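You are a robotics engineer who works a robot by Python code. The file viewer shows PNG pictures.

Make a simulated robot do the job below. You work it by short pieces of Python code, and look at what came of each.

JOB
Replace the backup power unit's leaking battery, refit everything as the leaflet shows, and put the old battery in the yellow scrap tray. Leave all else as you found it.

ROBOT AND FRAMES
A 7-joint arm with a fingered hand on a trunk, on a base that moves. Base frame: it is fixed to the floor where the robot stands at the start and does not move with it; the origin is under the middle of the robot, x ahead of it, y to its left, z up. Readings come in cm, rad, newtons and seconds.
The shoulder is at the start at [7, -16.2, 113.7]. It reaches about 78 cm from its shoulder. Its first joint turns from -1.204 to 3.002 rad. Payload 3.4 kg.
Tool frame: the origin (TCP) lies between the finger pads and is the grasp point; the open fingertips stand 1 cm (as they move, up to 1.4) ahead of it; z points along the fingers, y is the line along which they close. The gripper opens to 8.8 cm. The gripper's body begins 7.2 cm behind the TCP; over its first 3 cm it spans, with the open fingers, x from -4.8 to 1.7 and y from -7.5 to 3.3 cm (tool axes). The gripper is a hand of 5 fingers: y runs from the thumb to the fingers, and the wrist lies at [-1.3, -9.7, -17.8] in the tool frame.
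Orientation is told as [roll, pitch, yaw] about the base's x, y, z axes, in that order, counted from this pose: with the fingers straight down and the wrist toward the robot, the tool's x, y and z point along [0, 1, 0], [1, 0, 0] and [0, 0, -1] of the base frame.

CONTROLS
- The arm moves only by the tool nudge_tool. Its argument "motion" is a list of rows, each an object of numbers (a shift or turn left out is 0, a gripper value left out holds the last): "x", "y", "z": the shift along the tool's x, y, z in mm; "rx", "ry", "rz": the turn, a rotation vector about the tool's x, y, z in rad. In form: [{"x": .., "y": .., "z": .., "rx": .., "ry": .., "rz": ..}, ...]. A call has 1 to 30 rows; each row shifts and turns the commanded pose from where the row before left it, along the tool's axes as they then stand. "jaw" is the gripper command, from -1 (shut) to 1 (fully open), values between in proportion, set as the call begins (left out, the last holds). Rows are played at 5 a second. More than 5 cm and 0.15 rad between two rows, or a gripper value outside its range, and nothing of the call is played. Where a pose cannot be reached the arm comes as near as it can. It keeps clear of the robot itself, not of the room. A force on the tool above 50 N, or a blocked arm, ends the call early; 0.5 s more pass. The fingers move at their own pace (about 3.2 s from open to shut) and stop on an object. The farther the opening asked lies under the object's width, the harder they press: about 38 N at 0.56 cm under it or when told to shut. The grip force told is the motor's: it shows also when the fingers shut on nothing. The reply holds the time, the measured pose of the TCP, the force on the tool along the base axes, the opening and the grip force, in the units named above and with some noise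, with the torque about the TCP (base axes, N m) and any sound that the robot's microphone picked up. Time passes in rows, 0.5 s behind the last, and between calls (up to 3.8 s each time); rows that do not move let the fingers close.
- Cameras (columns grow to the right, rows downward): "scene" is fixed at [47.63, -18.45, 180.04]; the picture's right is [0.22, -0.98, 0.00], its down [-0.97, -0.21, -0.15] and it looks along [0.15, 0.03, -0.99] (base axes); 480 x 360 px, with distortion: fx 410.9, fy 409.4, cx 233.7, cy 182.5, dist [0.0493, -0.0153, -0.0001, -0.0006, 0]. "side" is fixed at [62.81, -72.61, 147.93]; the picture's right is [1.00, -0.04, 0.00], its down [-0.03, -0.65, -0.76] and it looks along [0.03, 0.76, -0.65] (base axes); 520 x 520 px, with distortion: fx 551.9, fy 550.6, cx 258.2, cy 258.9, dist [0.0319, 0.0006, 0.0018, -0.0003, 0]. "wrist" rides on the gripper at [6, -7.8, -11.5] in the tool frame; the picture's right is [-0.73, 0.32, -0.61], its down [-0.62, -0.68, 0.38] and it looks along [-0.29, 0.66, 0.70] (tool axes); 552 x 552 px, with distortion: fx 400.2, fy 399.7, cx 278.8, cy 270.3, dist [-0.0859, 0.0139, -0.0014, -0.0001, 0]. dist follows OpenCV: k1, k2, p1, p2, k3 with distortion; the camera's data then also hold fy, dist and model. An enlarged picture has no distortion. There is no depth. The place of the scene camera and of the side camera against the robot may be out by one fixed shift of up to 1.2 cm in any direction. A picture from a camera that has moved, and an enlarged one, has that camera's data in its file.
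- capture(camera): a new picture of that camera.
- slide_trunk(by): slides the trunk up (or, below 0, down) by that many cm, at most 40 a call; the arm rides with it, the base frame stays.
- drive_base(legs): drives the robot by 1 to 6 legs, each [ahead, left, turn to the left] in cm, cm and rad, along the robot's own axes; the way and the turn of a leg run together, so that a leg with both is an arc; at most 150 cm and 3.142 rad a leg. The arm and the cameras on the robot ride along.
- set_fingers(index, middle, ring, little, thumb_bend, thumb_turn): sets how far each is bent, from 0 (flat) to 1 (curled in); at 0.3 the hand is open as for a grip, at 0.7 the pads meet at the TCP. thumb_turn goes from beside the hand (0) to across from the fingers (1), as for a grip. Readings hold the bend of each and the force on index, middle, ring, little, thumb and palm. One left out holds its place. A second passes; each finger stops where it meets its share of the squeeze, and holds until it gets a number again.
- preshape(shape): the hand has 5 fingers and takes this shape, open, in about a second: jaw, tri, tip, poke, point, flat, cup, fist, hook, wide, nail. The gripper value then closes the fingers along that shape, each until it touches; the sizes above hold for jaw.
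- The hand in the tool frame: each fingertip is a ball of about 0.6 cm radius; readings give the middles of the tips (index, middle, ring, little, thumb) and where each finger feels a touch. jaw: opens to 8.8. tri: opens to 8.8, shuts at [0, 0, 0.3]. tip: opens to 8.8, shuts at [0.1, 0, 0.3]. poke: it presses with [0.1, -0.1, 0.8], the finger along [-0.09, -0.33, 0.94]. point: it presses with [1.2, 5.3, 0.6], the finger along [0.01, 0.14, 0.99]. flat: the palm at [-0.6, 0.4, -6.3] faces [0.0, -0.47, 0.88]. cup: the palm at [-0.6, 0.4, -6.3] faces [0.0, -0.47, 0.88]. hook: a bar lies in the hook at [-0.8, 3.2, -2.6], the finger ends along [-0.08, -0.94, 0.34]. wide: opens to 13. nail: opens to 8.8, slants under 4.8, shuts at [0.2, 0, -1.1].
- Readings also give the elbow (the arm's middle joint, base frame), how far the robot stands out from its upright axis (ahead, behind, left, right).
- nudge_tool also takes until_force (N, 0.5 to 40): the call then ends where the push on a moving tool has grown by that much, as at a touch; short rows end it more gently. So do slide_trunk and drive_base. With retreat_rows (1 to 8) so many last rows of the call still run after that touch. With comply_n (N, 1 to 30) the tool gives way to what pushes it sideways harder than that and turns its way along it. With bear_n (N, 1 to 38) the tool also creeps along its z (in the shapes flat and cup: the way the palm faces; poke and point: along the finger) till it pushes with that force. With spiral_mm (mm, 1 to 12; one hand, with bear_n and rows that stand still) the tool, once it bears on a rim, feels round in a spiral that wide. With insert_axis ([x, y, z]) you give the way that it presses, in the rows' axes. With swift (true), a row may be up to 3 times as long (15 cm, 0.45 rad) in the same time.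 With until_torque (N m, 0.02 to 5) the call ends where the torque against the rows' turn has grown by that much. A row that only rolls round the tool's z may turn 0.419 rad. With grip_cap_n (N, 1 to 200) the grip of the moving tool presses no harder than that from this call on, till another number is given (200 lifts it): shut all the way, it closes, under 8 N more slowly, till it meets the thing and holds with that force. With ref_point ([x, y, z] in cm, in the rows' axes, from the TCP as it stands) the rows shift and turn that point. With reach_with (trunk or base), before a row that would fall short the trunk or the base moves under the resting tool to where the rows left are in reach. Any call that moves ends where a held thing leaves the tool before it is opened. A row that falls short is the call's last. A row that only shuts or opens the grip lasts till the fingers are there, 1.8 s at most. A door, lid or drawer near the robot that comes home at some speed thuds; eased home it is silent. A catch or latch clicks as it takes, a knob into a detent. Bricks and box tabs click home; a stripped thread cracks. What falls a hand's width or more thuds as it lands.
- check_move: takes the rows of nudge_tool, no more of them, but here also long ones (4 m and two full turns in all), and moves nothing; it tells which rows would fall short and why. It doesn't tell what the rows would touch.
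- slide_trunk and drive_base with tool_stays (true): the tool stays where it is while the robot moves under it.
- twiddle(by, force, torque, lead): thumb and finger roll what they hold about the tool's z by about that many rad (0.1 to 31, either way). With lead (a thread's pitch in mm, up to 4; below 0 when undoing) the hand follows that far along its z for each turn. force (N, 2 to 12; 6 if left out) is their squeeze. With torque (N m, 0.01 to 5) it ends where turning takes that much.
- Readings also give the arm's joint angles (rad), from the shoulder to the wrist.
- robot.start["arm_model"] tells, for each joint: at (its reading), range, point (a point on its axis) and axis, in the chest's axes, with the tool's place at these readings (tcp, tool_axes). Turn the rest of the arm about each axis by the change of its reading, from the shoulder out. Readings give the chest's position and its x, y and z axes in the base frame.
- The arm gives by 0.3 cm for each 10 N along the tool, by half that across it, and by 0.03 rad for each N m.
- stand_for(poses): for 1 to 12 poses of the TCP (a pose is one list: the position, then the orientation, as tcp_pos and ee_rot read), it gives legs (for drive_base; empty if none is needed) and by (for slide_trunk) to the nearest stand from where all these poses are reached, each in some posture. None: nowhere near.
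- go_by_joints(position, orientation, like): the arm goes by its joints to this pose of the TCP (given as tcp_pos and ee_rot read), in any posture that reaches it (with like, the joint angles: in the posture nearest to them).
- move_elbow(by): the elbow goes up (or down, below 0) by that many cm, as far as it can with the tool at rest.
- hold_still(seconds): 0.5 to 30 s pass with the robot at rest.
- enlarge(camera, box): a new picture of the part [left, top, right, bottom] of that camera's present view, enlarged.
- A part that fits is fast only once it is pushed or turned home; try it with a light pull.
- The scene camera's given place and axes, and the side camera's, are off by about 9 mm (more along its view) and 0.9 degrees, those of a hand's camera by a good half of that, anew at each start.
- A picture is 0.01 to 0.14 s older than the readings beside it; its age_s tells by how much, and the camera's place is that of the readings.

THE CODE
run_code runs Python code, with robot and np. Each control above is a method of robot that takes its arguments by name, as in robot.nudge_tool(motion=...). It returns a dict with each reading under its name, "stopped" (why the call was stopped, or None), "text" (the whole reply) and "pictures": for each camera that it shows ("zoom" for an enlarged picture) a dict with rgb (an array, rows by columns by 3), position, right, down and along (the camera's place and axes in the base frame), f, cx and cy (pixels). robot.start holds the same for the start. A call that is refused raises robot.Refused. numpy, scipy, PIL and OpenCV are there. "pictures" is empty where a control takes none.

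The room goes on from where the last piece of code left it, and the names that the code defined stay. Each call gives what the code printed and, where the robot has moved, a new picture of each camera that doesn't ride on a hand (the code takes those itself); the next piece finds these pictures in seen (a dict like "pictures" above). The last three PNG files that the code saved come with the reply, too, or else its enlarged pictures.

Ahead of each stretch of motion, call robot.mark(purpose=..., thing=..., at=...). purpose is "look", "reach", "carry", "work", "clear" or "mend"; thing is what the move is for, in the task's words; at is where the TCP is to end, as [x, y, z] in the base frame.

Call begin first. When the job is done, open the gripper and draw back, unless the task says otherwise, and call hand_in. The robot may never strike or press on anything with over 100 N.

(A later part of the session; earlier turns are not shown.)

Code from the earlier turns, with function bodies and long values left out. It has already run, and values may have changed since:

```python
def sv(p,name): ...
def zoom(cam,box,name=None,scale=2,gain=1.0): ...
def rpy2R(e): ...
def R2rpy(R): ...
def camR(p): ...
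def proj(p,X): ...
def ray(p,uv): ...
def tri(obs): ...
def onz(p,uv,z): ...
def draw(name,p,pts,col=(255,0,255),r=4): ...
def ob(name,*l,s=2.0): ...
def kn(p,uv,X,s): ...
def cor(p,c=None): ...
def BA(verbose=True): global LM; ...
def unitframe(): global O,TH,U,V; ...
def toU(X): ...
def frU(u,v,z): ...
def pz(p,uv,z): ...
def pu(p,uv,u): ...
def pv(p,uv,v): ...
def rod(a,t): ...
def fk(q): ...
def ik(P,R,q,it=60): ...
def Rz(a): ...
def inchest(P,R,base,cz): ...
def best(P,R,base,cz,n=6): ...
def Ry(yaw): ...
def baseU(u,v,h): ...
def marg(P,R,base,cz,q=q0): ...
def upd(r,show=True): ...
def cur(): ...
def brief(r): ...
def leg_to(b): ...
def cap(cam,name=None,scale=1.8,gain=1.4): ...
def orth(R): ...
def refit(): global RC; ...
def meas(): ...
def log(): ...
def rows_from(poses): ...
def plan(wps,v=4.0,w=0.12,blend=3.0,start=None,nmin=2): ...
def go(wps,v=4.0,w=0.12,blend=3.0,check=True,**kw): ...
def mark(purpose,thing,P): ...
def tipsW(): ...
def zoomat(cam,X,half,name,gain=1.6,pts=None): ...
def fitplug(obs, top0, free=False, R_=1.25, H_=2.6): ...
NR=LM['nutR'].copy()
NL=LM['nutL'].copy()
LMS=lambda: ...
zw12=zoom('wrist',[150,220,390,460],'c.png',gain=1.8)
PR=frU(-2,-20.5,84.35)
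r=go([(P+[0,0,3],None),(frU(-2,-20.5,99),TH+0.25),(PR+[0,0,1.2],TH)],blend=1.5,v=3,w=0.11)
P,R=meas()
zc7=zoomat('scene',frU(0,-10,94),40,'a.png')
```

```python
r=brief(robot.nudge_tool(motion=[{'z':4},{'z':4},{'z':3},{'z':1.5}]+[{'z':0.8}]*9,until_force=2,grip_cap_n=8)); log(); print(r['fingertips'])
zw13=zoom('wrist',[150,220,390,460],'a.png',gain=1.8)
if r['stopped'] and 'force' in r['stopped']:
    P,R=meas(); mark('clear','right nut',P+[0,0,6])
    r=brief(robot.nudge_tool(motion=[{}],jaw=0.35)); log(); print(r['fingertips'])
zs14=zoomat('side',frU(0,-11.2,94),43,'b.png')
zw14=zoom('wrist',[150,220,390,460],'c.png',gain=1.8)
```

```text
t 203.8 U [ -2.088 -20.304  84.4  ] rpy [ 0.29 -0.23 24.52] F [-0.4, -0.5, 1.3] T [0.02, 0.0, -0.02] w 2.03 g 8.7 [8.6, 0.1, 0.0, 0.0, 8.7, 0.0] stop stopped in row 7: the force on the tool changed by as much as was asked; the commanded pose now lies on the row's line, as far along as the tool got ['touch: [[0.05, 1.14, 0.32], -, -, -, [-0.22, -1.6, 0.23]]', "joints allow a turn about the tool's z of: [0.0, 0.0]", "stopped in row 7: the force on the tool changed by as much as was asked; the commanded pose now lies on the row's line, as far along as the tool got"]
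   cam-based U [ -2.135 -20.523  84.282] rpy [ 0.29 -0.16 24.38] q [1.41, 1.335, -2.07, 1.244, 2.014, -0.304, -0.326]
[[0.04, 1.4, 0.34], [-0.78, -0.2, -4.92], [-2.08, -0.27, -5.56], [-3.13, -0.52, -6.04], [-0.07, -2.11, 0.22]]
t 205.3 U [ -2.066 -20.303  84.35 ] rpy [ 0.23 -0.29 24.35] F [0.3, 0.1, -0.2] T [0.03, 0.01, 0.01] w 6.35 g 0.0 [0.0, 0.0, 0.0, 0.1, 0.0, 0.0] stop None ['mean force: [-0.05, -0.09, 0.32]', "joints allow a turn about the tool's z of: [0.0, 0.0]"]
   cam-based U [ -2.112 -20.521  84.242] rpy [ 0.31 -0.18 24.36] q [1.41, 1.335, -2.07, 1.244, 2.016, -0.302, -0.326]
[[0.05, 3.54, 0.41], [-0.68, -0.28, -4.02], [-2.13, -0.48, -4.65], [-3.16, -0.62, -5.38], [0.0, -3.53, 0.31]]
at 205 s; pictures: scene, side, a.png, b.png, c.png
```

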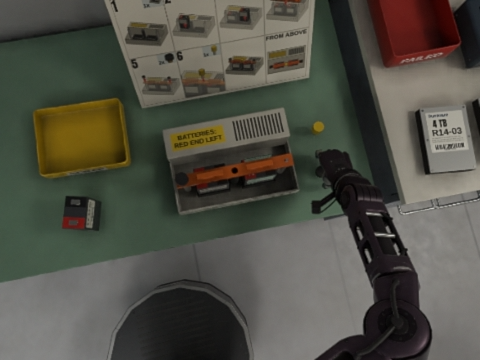

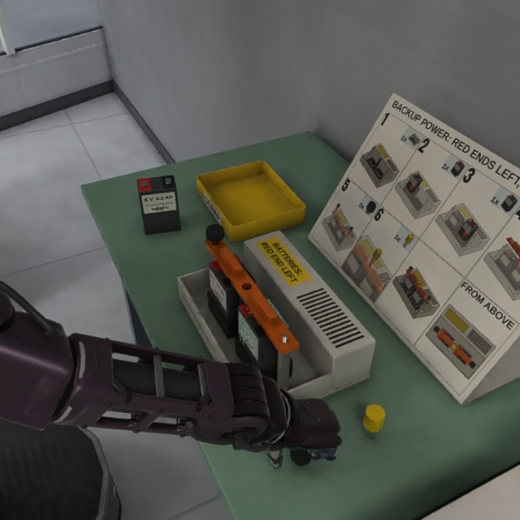

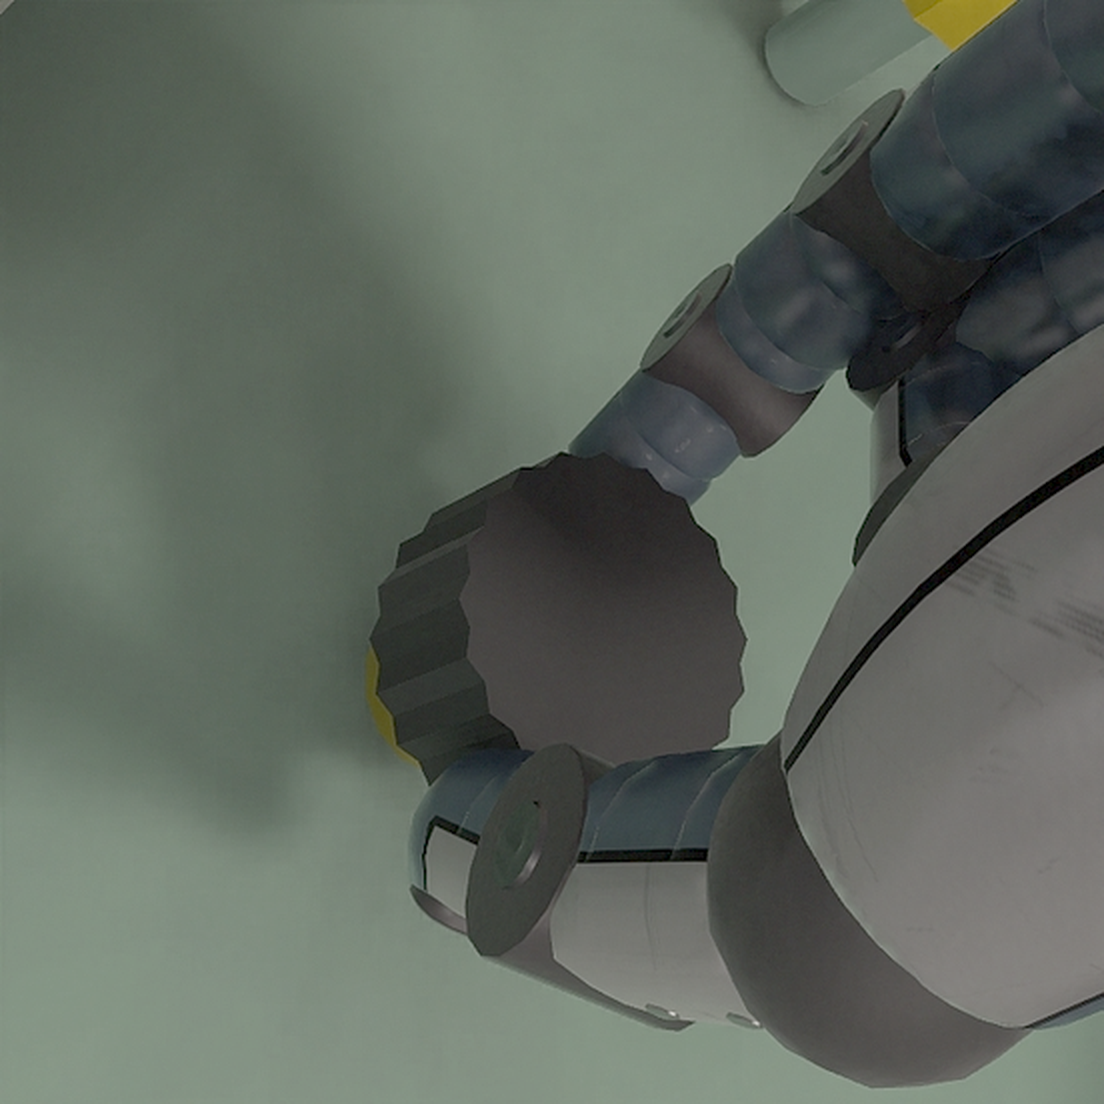

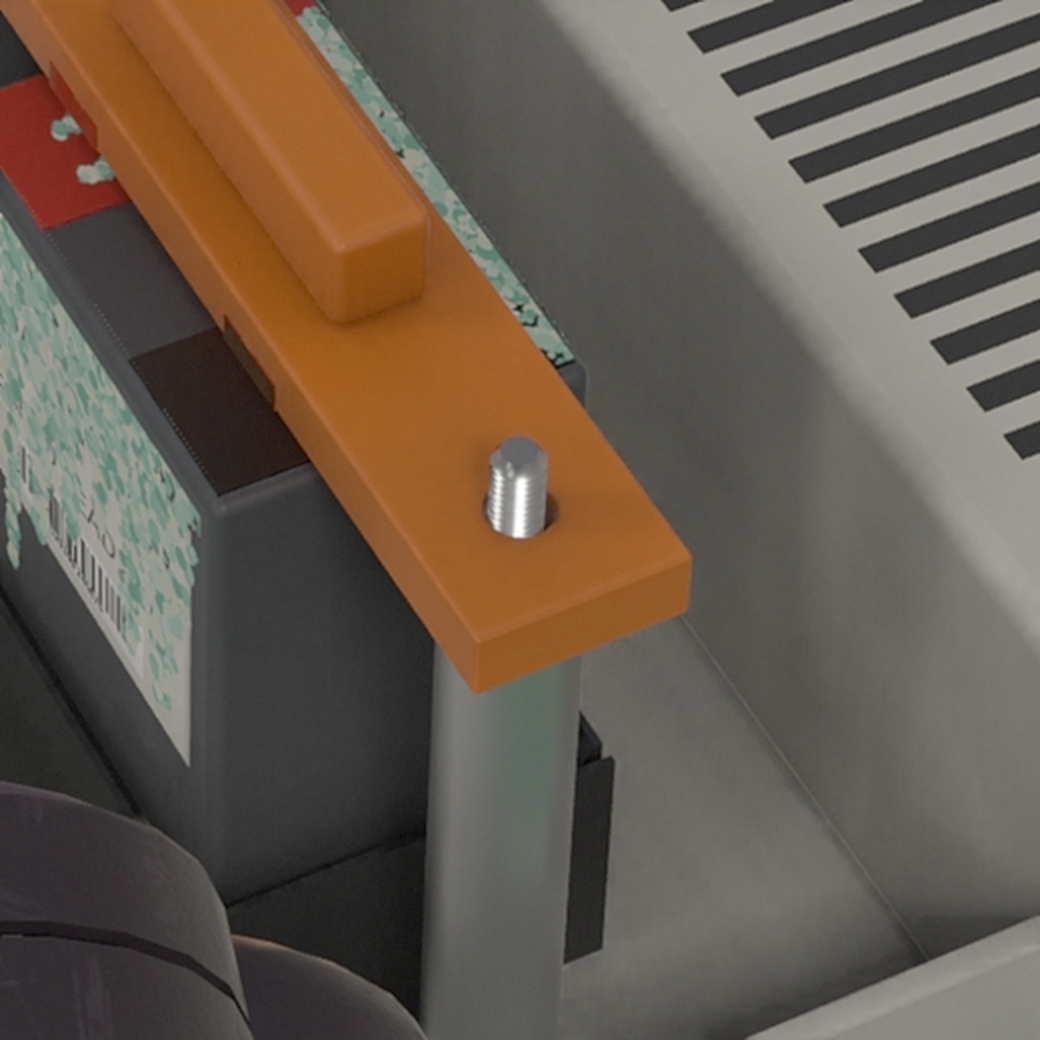

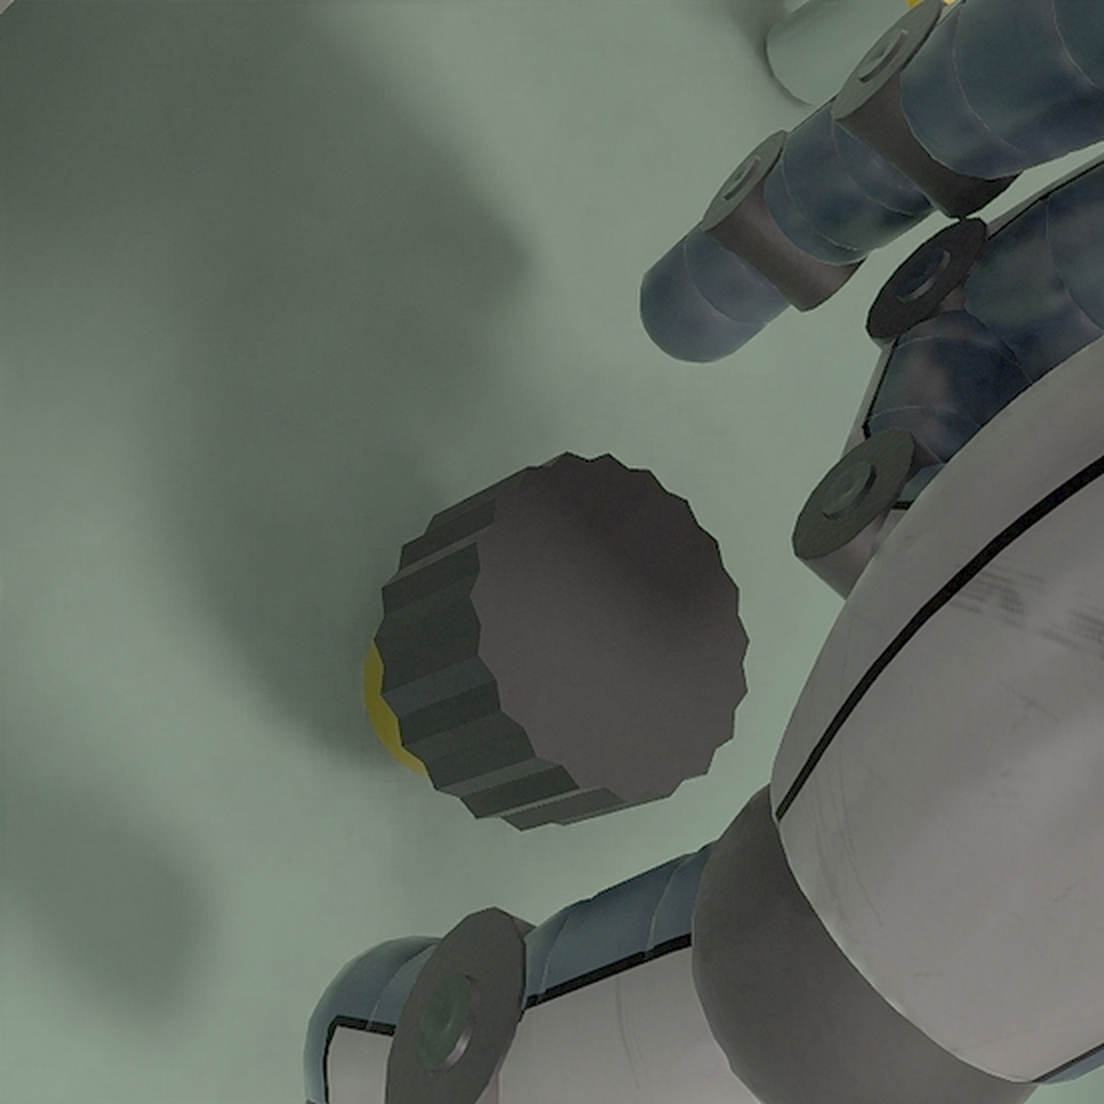

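```python
studR,e=tri([(cor(zc7),(551,342)),(cor(zs14),(519,451))]); print('studR',toU(studR),e)
PnR=meas(); NRp=onz(cor(zw14),(609,625),82.05+2.6); print(toU(NRp))
P,R=meas()
mark('reach','left nut',np.r_[NL[:2],96.1])
YL=np.radians(15)
r=go([(np.r_[P[:2],101],TH),(frU(0,5,101),YL),(np.r_[NL[:2],99],YL)],blend=5,v=4,jaw=0.0)
zw15=zoom('wrist',[150,260,370,480],'c.png',gain=1.8); draw('c.png',cor(zw15),LMS())
zs15=zoomat('side',NL,50,'b.png',pts=tipsW())
```

```text
studR [ -0.002 -11.144  94.982] [0.01, 0.01]
[ -2.681 -20.387  84.65 ]
t 209.4 U [ 0.134 11.334 98.89 ] rpy [-0.11  0.11 15.13] F [0.0, -0.2, -0.3] T [-0.05, -0.01, -0.02] w 4.35 g 0.1 [0.1, 0.0, 0.1, 0.1, 0.0, 0.0] stop None ["joints allow a turn about the tool's z of: [1.571, -2.269]"]
   cam-based U [ 0.26  11.154 98.783] rpy [-0.27  0.18 15.04] q [1.77, 0.949, -1.941, 2.094, 0.902, -1.234, 1.508]
at 209 s; pictures: scene, side, c.png, b.png
```

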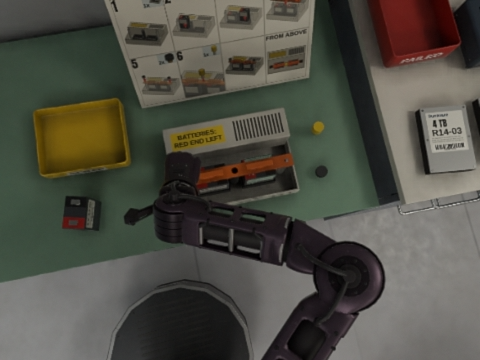

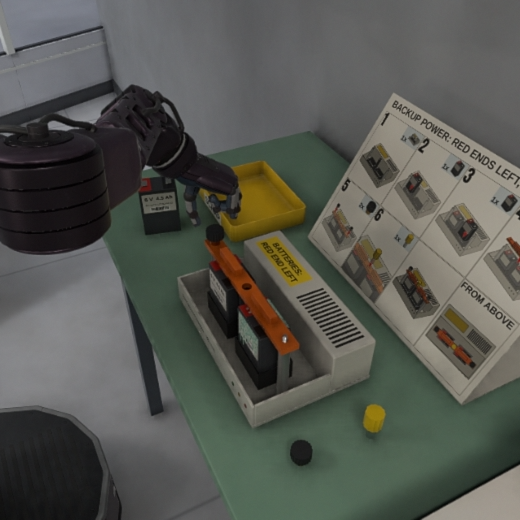

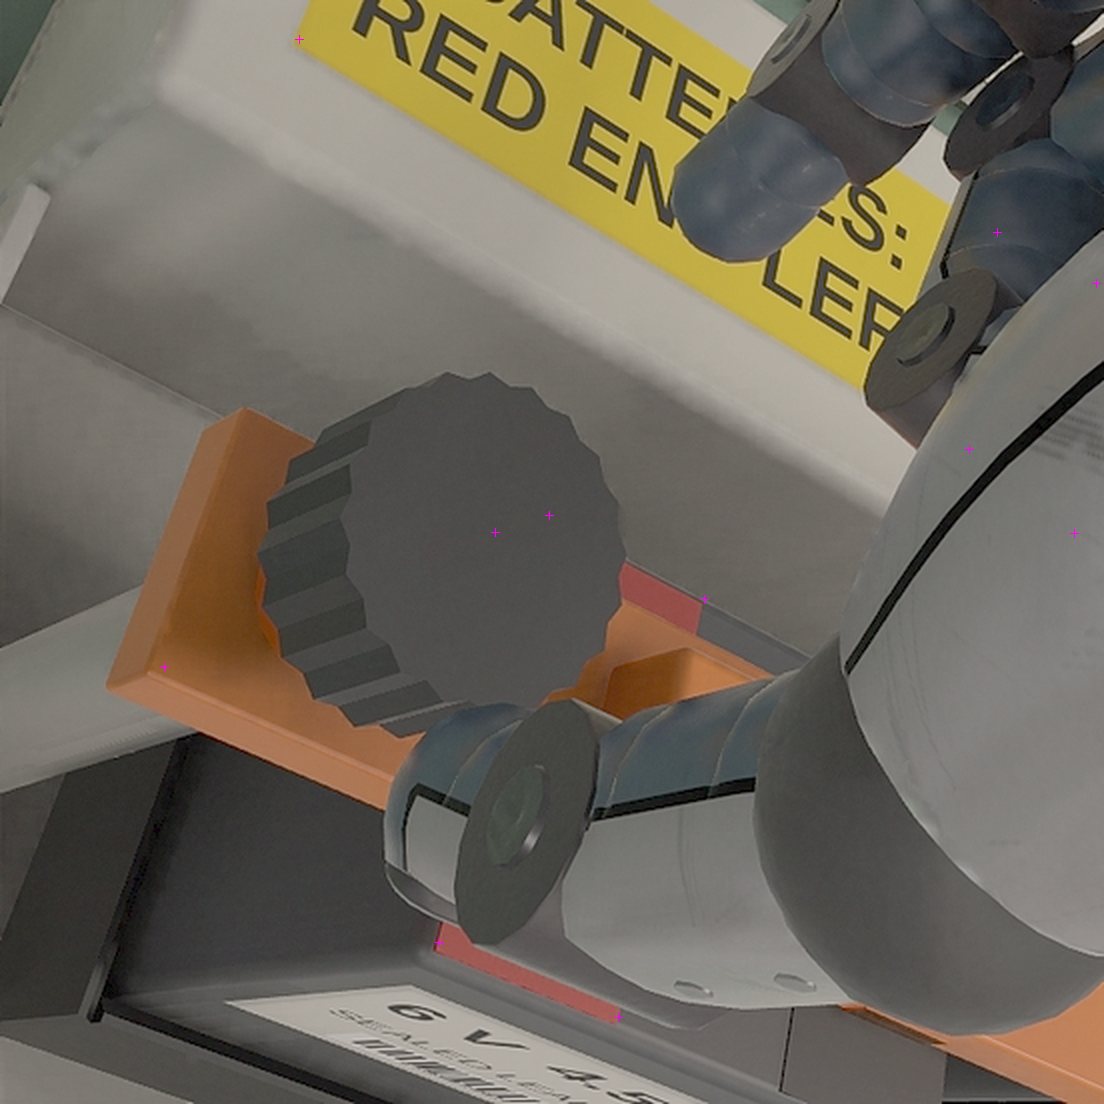

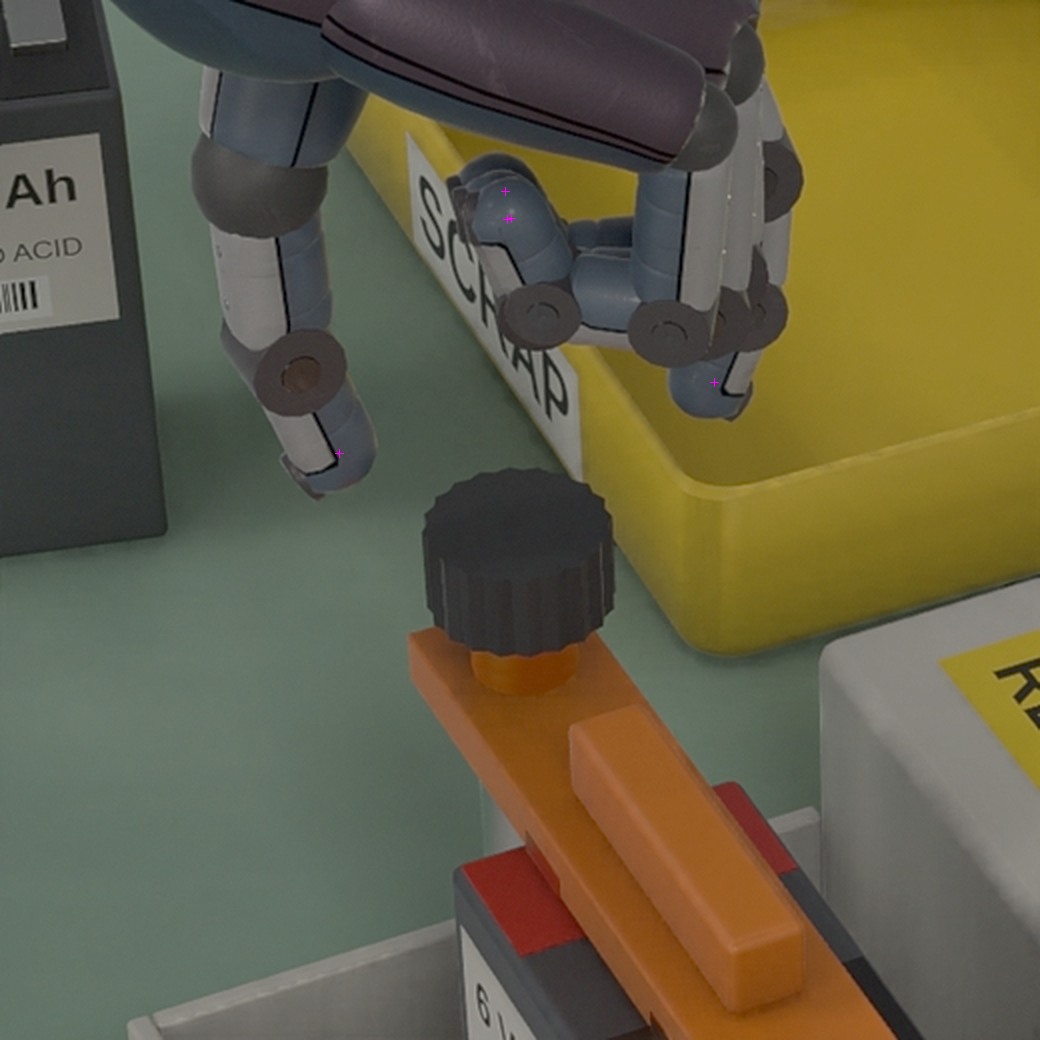

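```python
n2=onz(cor(zw15),(486,540),NL[2]); print(toU(n2))
G=np.r_[(n2[:2]+NL[:2])/2,96.1]
r=go([(G,YL)],v=1.0,grip_cap_n=12)
zw16=zoom('wrist',[150,220,390,460],'a.png',gain=1.8); draw('a.png',cor(zw16),LMS())
P,R=meas(); print(R.T@(NL-P))
if np.abs(R.T@(NL-P))[:2].max()<0.25:
    mark('work','left nut',G+[0,0,1.0]); tot=0
    for k in range(3):
        r=brief(robot.twiddle(by=-25,force=10 if k==0 else 8,lead=-1.5)); log(); tot+=r['fingers rolled']
        if r['stopped']: break
    print(tot,r['fingertips'])
zs16=zoomat('side',NL,50,'b.png',pts=[NL])
zw17=zoom('wrist',[150,220,390,460],'c.png',gain=1.8); draw('c.png',cor(zw17),LMS())
```

```text
[-0.099 11.248 96.559]
t 211.0 U [-0.18  11.146 96.29 ] rpy [ 0.06 -0.06 14.95] F [-1.0, -0.2, 0.3] T [0.0, -0.01, -0.04] w 4.35 g 0.0 [0.0, 0.0, 0.0, 0.0, 0.1, 0.0] stop None ["joints allow a turn about the tool's z of: [1.571, -0.873]"]
   cam-based U [-0.049 11.271 96.196] rpy [-0.   -0.12 14.99] q [1.7, 0.949, -1.955, 2.094, 0.817, -1.21, 1.557]
[-0.08   0.06  -0.363]
t 273.1 U [ 0.117 11.297 96.48 ] rpy [-0.06  0.29 44.52] F [-0.7, -0.7, 0.3] T [0.01, 0.03, 0.02] w 2.67 g 0.0 [0.2, 0.0, 0.0, 0.0, 0.2, 0.0] stop None ['mean force: [-0.03, 0.1, -1.22]', 'fingers rolled: -7.854', 'strokes: 8']
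   cam-based U [ 0.222 11.197 96.503] rpy [-0.1   0.2  44.42] q [1.883, 1.012, -2.178, 2.016, 1.019, -0.735, 0.962]
t 338.6 U [-0.025 11.394 96.68 ] rpy [-0.17  0.29 44.52] F [0.3, -0.3, 0.1] T [0.02, 0.02, 0.02] w 3.38 g 0.1 [0.1, 0.0, 0.0, 0.0, 0.1, 0.1] stop None ['mean force: [-0.18, -0.14, 0.08]', 'fingers rolled: -7.33', 'strokes: 7']
   cam-based U [ 0.104 11.182 96.456] rpy [-0.29  0.18 44.49] q [1.913, 1.004, -2.217, 2.023, 1.009, -0.721, 0.984]
t 383.0 U [-0.007 11.484 97.33 ] rpy [-0.4  -0.11 34.78] F [-0.3, -0.5, -0.5] T [0.02, 0.01, -0.02] w 2.19 g 8.4 [8.1, 0.0, 0.1, 0.0, 7.9, 0.0] stop it has come off its thread and is still held ['touch: [[0.05, 1.33, 0.34], -, -, -, [0.04, -1.43, 0.22]]', 'fingers rolled: -5.061', 'strokes: 5', 'stopped: it has come off its thread and is still held']
   cam-based U [ 0.129 11.343 97.207] rpy [-0.45 -0.07 34.72] q [1.958, 0.958, -2.258, 2.068, 0.911, -0.831, 1.265]
-20.245 [[-0.04, 1.7, 0.23], [-0.74, -0.15, -4.93], [-2.07, -0.37, -5.48], [-3.11, -0.55, -5.93], [0.02, -1.82, 0.19]]
at 383 s; pictures: scene, side, a.png, b.png, c.png
```

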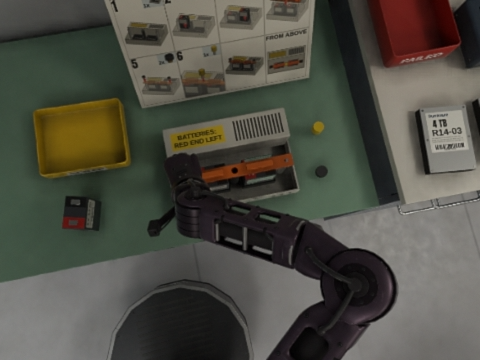

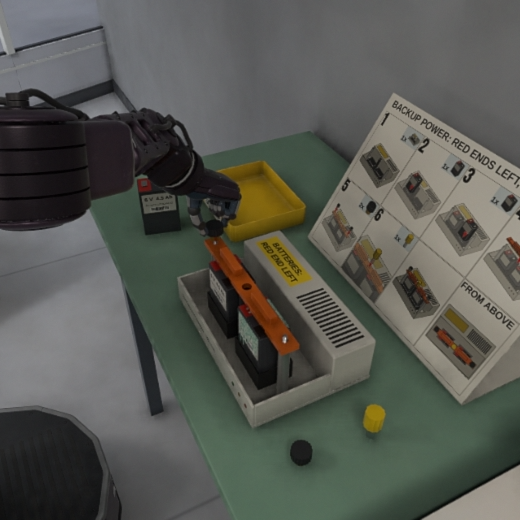

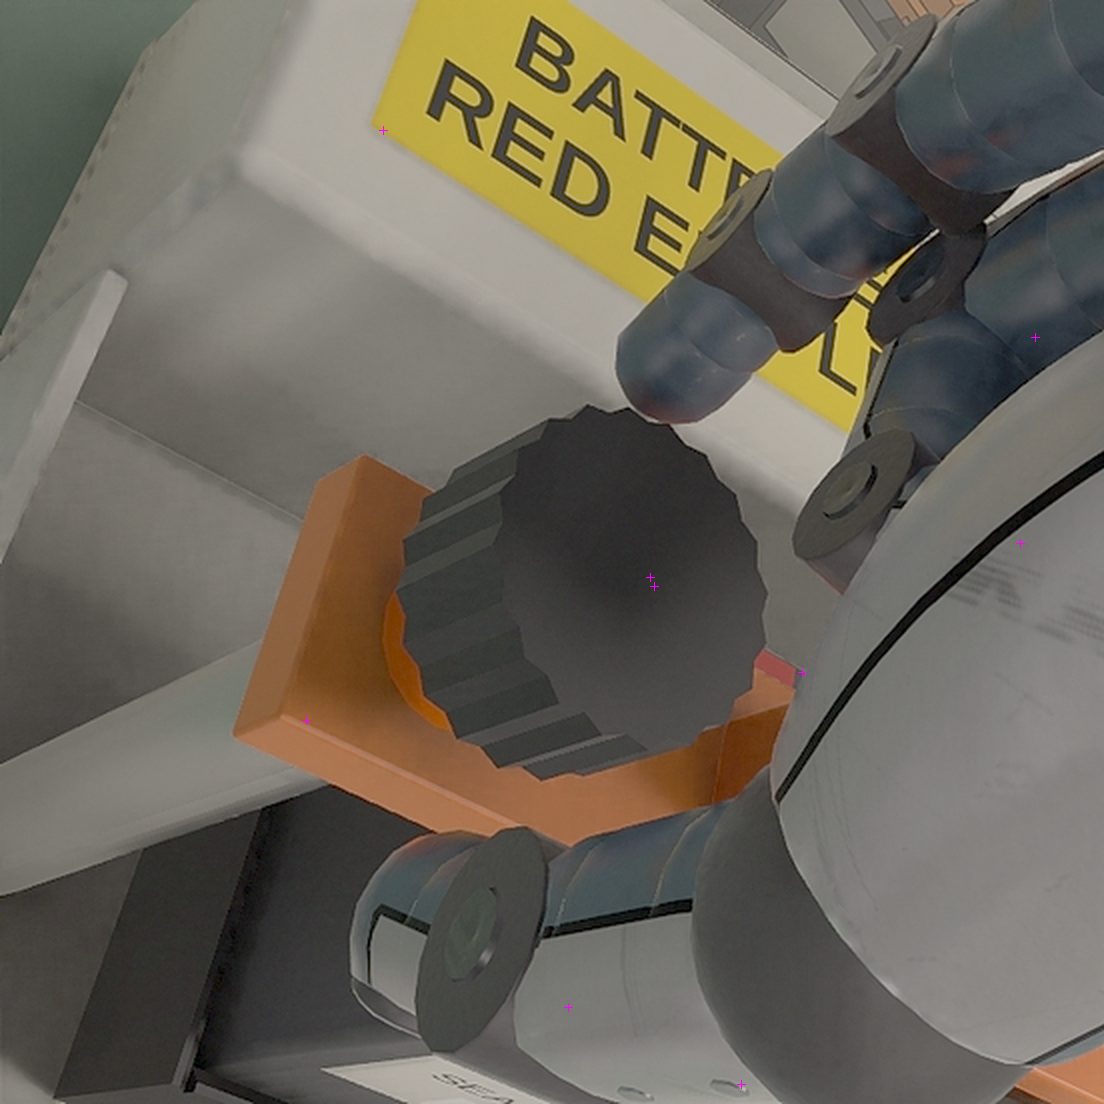

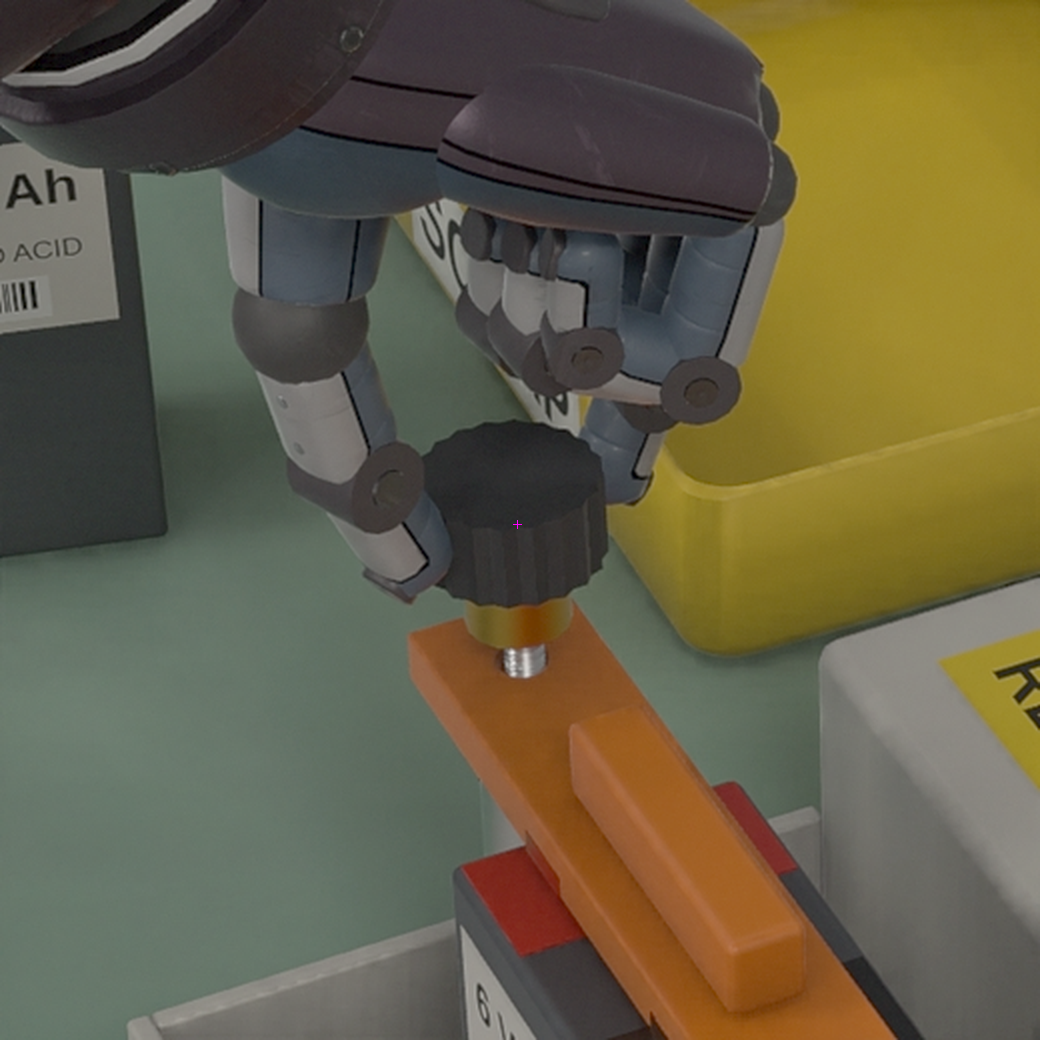

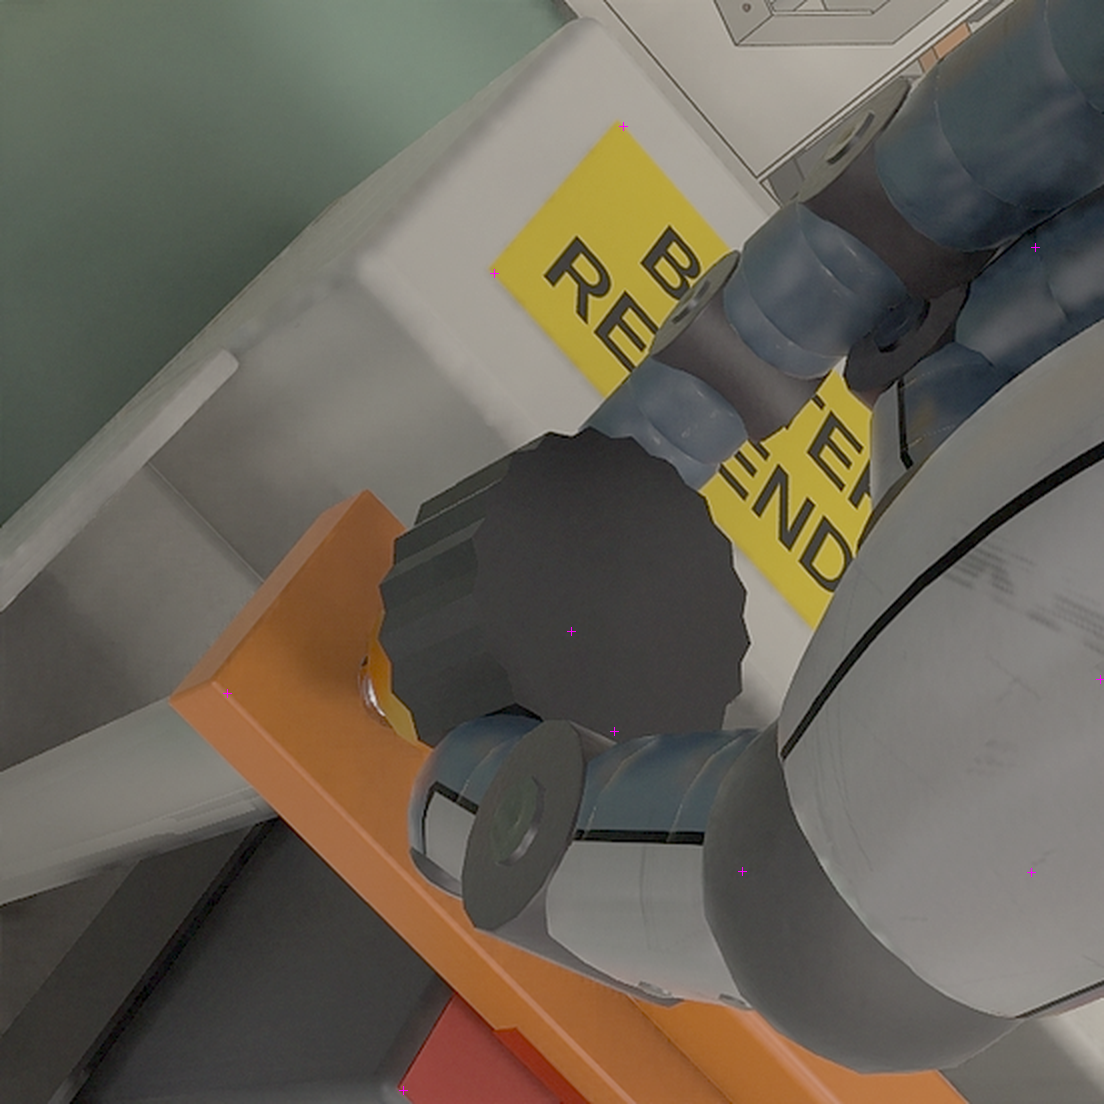

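```python
P,R=meas(); OFF_L=(P,R)
PL=frU(0,21.5,84.35)
mark('carry','left nut',PL)
r=go([(P+[0,0,2.5],None),(frU(0,21.5,98.5),TH+0.05),(PL+[0,0,1.0],TH)],blend=1.5,v=3,w=0.11,grip_cap_n=8); print(r['fingertips'])
if r['stopped'] is None and r['grip_force']>4:
    r=brief(robot.nudge_tool(motion=[{'z':4},{'z':3},{'z':1.5}]+[{'z':0.8}]*10,until_force=2)); log()
    zw13=zoom('wrist',[150,220,390,460],'a.png',gain=1.8)
    if r['stopped'] and 'force' in r['stopped']:
        P,R=meas(); mark('clear','left nut',P+[0,0,6])
        r=brief(robot.nudge_tool(motion=[{}],jaw=0.1)); log(); print(r['fingertips'])
zs17=zoomat('side',frU(0,7,94),43,'b.png')
zc8=zoomat('scene',frU(0,7,94),40,'a.png')
zw18=zoom('wrist',[150,220,390,460],'c.png',gain=1.8)
```

```text
t 385.6 U [-0.154 21.719 85.42 ] rpy [-0.17 -0.29 24.35] F [-0.3, -0.2, -0.2] T [-0.01, 0.02, 0.01] w 2.19 g 8.0 [8.1, 0.0, 0.0, 0.1, 8.1, 0.1] stop None ['touch: [[0.04, 1.33, 0.24], -, -, -, [-0.03, -1.35, 0.17]]', "joints allow a turn about the tool's z of: [1.92, -0.873]"]
   cam-based U [ 0.026 21.482 85.281] rpy [-0.22 -0.35 24.35] q [1.522, 0.569, -2.131, 1.899, 0.564, -1.082, 1.824]
[[-0.01, 1.59, 0.37], [-0.74, -0.15, -4.93], [-2.07, -0.37, -5.48], [-3.11, -0.55, -5.93], [0.02, -1.82, 0.19]]
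t 387.9 U [-0.038 21.711 84.46 ] rpy [-0.17 -0.29 24.35] F [0.0, 0.3, 0.0] T [0.04, 0.03, 0.0] w 2.19 g 8.3 [8.0, 0.1, 0.0, 0.0, 8.1, 0.0] stop stopped in row 9: the force on the tool changed by as much as was asked; the commanded pose now lies on the row's line, as far along as the tool got ['touch: [[0.02, 1.25, 0.32], -, -, -, [0.02, -1.28, 0.21]]', "joints allow a turn about the tool's z of: [1.92, -0.873]", "stopped in row 9: the force on the tool changed by as much as was asked; the commanded pose now lies on the row's line, as far along as the tool got"]
   cam-based U [ 0.011 21.45  84.315] rpy [-0.22 -0.31 24.27] q [1.492, 0.564, -2.131, 1.876, 0.539, -1.073, 1.827]
t 389.4 U [-0.028 21.707 84.47 ] rpy [-0.17 -0.29 24.35] F [-0.2, -0.5, 0.4] T [0.02, 0.02, 0.0] w 4.9 g 0.1 [0.0, 0.0, 0.0, 0.0, 0.0, 0.0] stop None ['mean force: [0.14, 0.07, 0.06]', "joints allow a turn about the tool's z of: [1.92, -0.873]"]
   cam-based U [ 0.026 21.454 84.327] rpy [-0.22 -0.32 24.26] q [1.492, 0.564, -2.131, 1.876, 0.539, -1.073, 1.827]
[[0.04, 3.08, 0.37], [-0.68, -0.31, -3.96], [-2.15, -0.56, -4.69], [-3.1, -0.69, -5.21], [0.01, -3.17, 0.36]]
at 389 s; pictures: scene, side, b.png, a.png, c.png
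```

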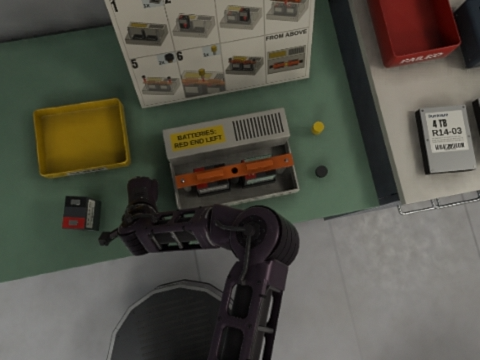

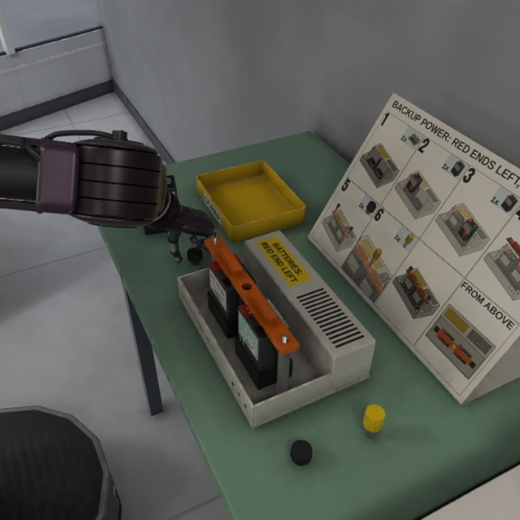

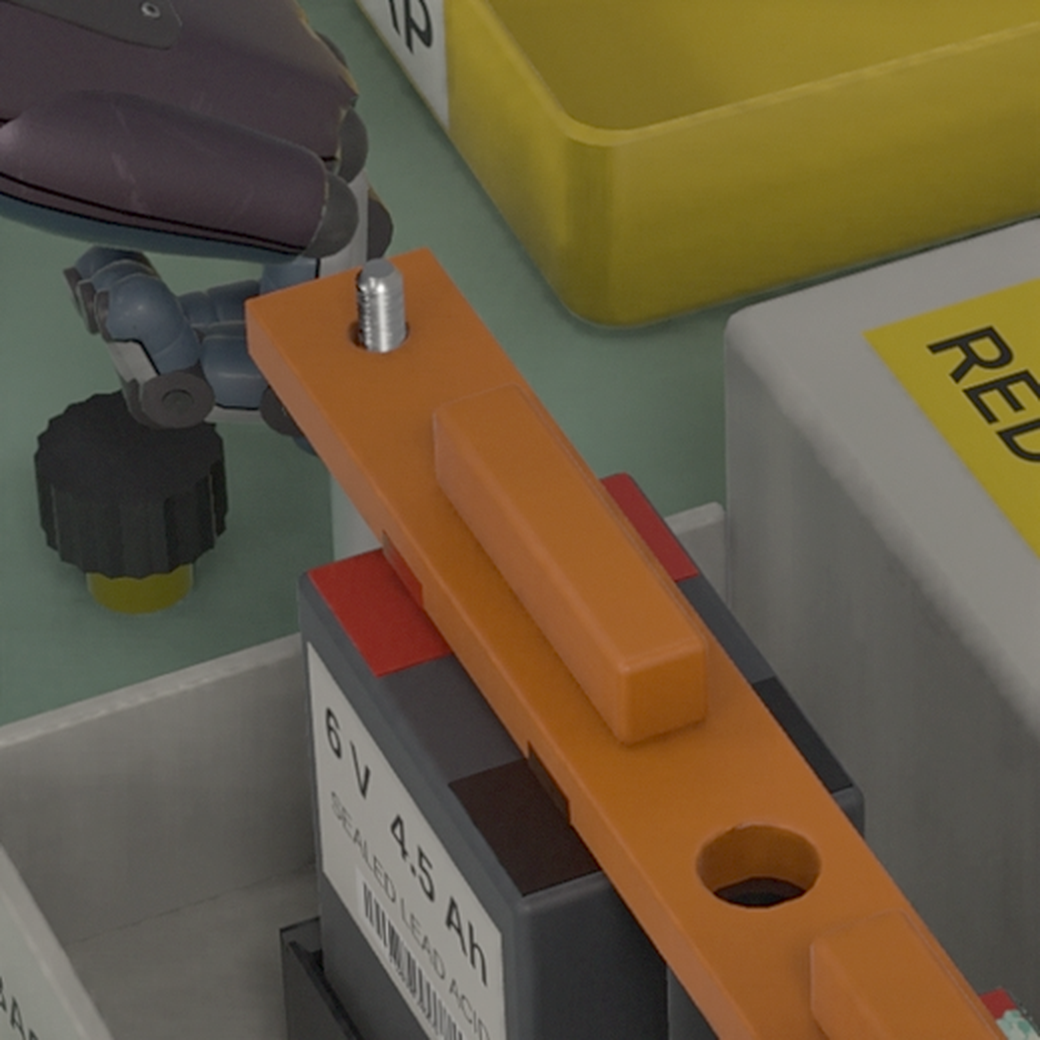

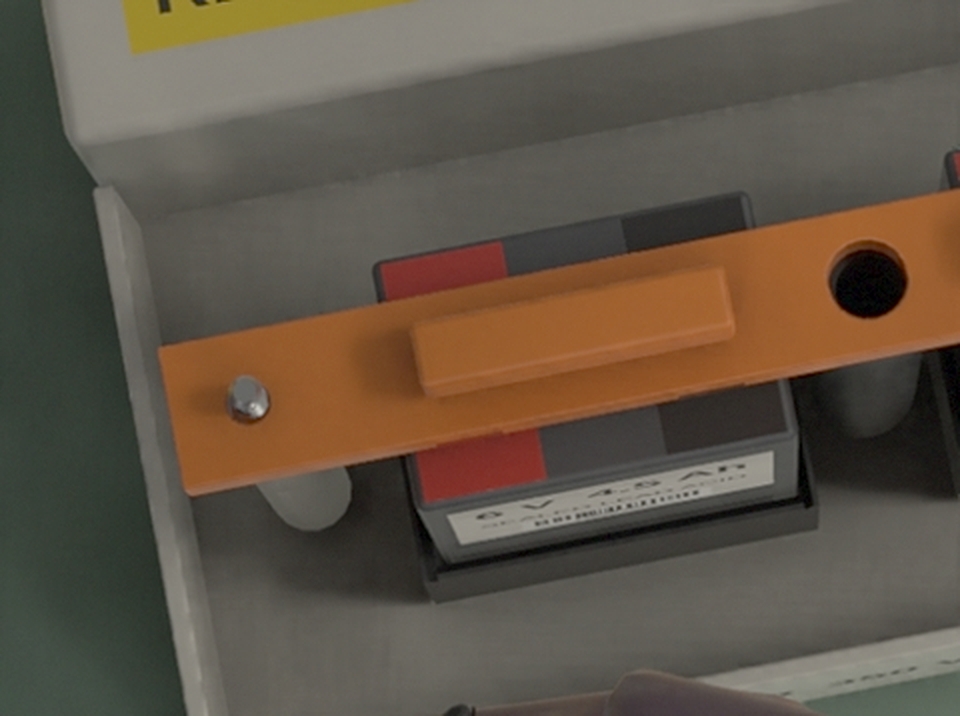

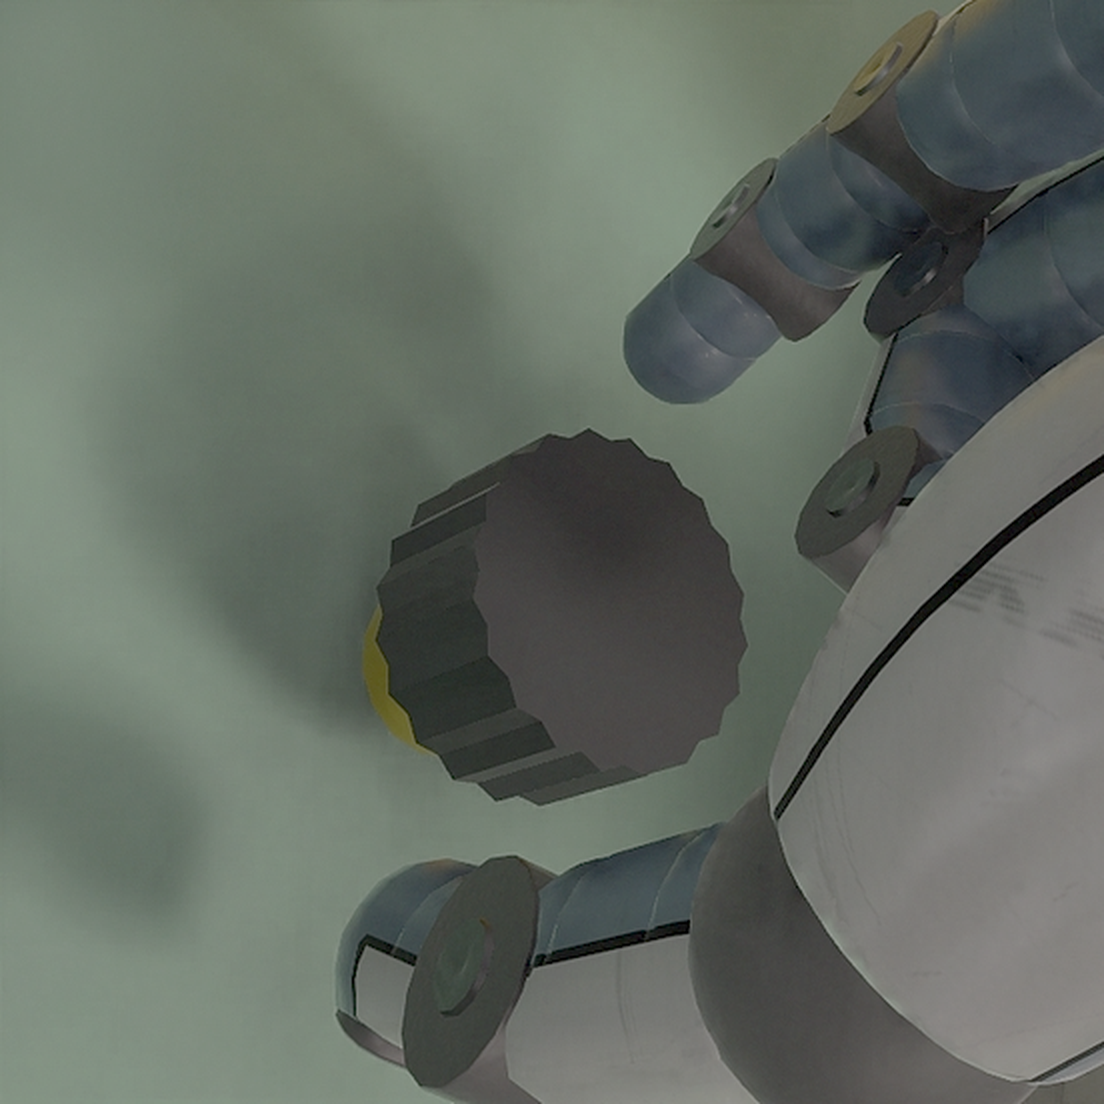

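```python
studL,e=tri([(cor(zc8),(246,391)),(cor(zs17),(378,269))]); print('studL',toU(studL),e)
PnL=meas(); NLp=onz(cor(zw18),(610,602),82.05+2.6); print(toU(NLp))
P,R=meas()
GB=frU(0.02,0.07,94.0)
mark('reach','orange bar',GB)
r=go([(np.r_[P[:2],99.5],TH),(frU(0,3,99.5),TH),(frU(0,0,97.5),TH)],blend=4,v=4)
r=brief(robot.preshape(shape='tri'))
r=go([(GB,TH)],v=0.9,jaw=-0.1,grip_cap_n=12); print(r['fingertips'])
zs18=zoomat('side',frU(0,0,94),43,'b.png',pts=tipsW())
zw19=zoom('wrist',[150,220,390,460],'c.png',gain=1.8); draw('c.png',cor(zw19),LMS()+[frU(0.02,0.07,93.97)])
```

```text
studL [-0.02  11.152 95.077] [0.0, 0.0]
[-0.314 21.613 84.65 ]
t 392.2 U [-0.177 -0.022 97.46 ] rpy [ 0.06  0.29 24.01] F [-0.3, -0.4, 0.2] T [0.0, -0.02, -0.02] w 4.9 g 0.1 [0.0, 0.0, 0.1, 0.0, 0.0, 0.1] stop None ["joints allow a turn about the tool's z of: [1.571, -1.745]"]
   cam-based U [-0.075 -0.286 97.271] rpy [-0.02  0.15 24.03] q [1.922, 1.257, -2.162, 1.979, 1.014, -0.862, 1.0]
t 393.1 U [-0.196  0.008 97.5  ] rpy [ 0.06  0.29 24.01] F [-0.5, -0.9, -0.2] T [0.04, -0.02, -0.03] w 8.17 g 0.0 [0.0, 0.0, 0.0, 0.0, 0.1, 0.0] stop None []
t 394.8 U [-0.044  0.422 94.19 ] rpy [ 0.11  0.17 23.84] F [1.0, 0.8, -0.3] T [0.01, 0.0, -0.01] w 3.98 g 0.1 [0.0, 0.0, 0.1, 0.1, 0.0, 0.1] stop None ["joints allow a turn about the tool's z of: [1.745, -0.349]"]
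   cam-based U [ 0.049  0.244 94.102] rpy [ 0.08  0.07 24.03] q [1.82, 1.225, -2.166, 1.955, 0.908, -0.803, 1.089]
[[0.73, 2.57, 0.37], [-0.68, 2.63, 0.3], [-2.15, -0.56, -4.69], [-2.98, -0.7, -5.14], [-0.01, -2.57, 0.26]]
at 395 s; pictures: scene, side, b.png, c.png
```

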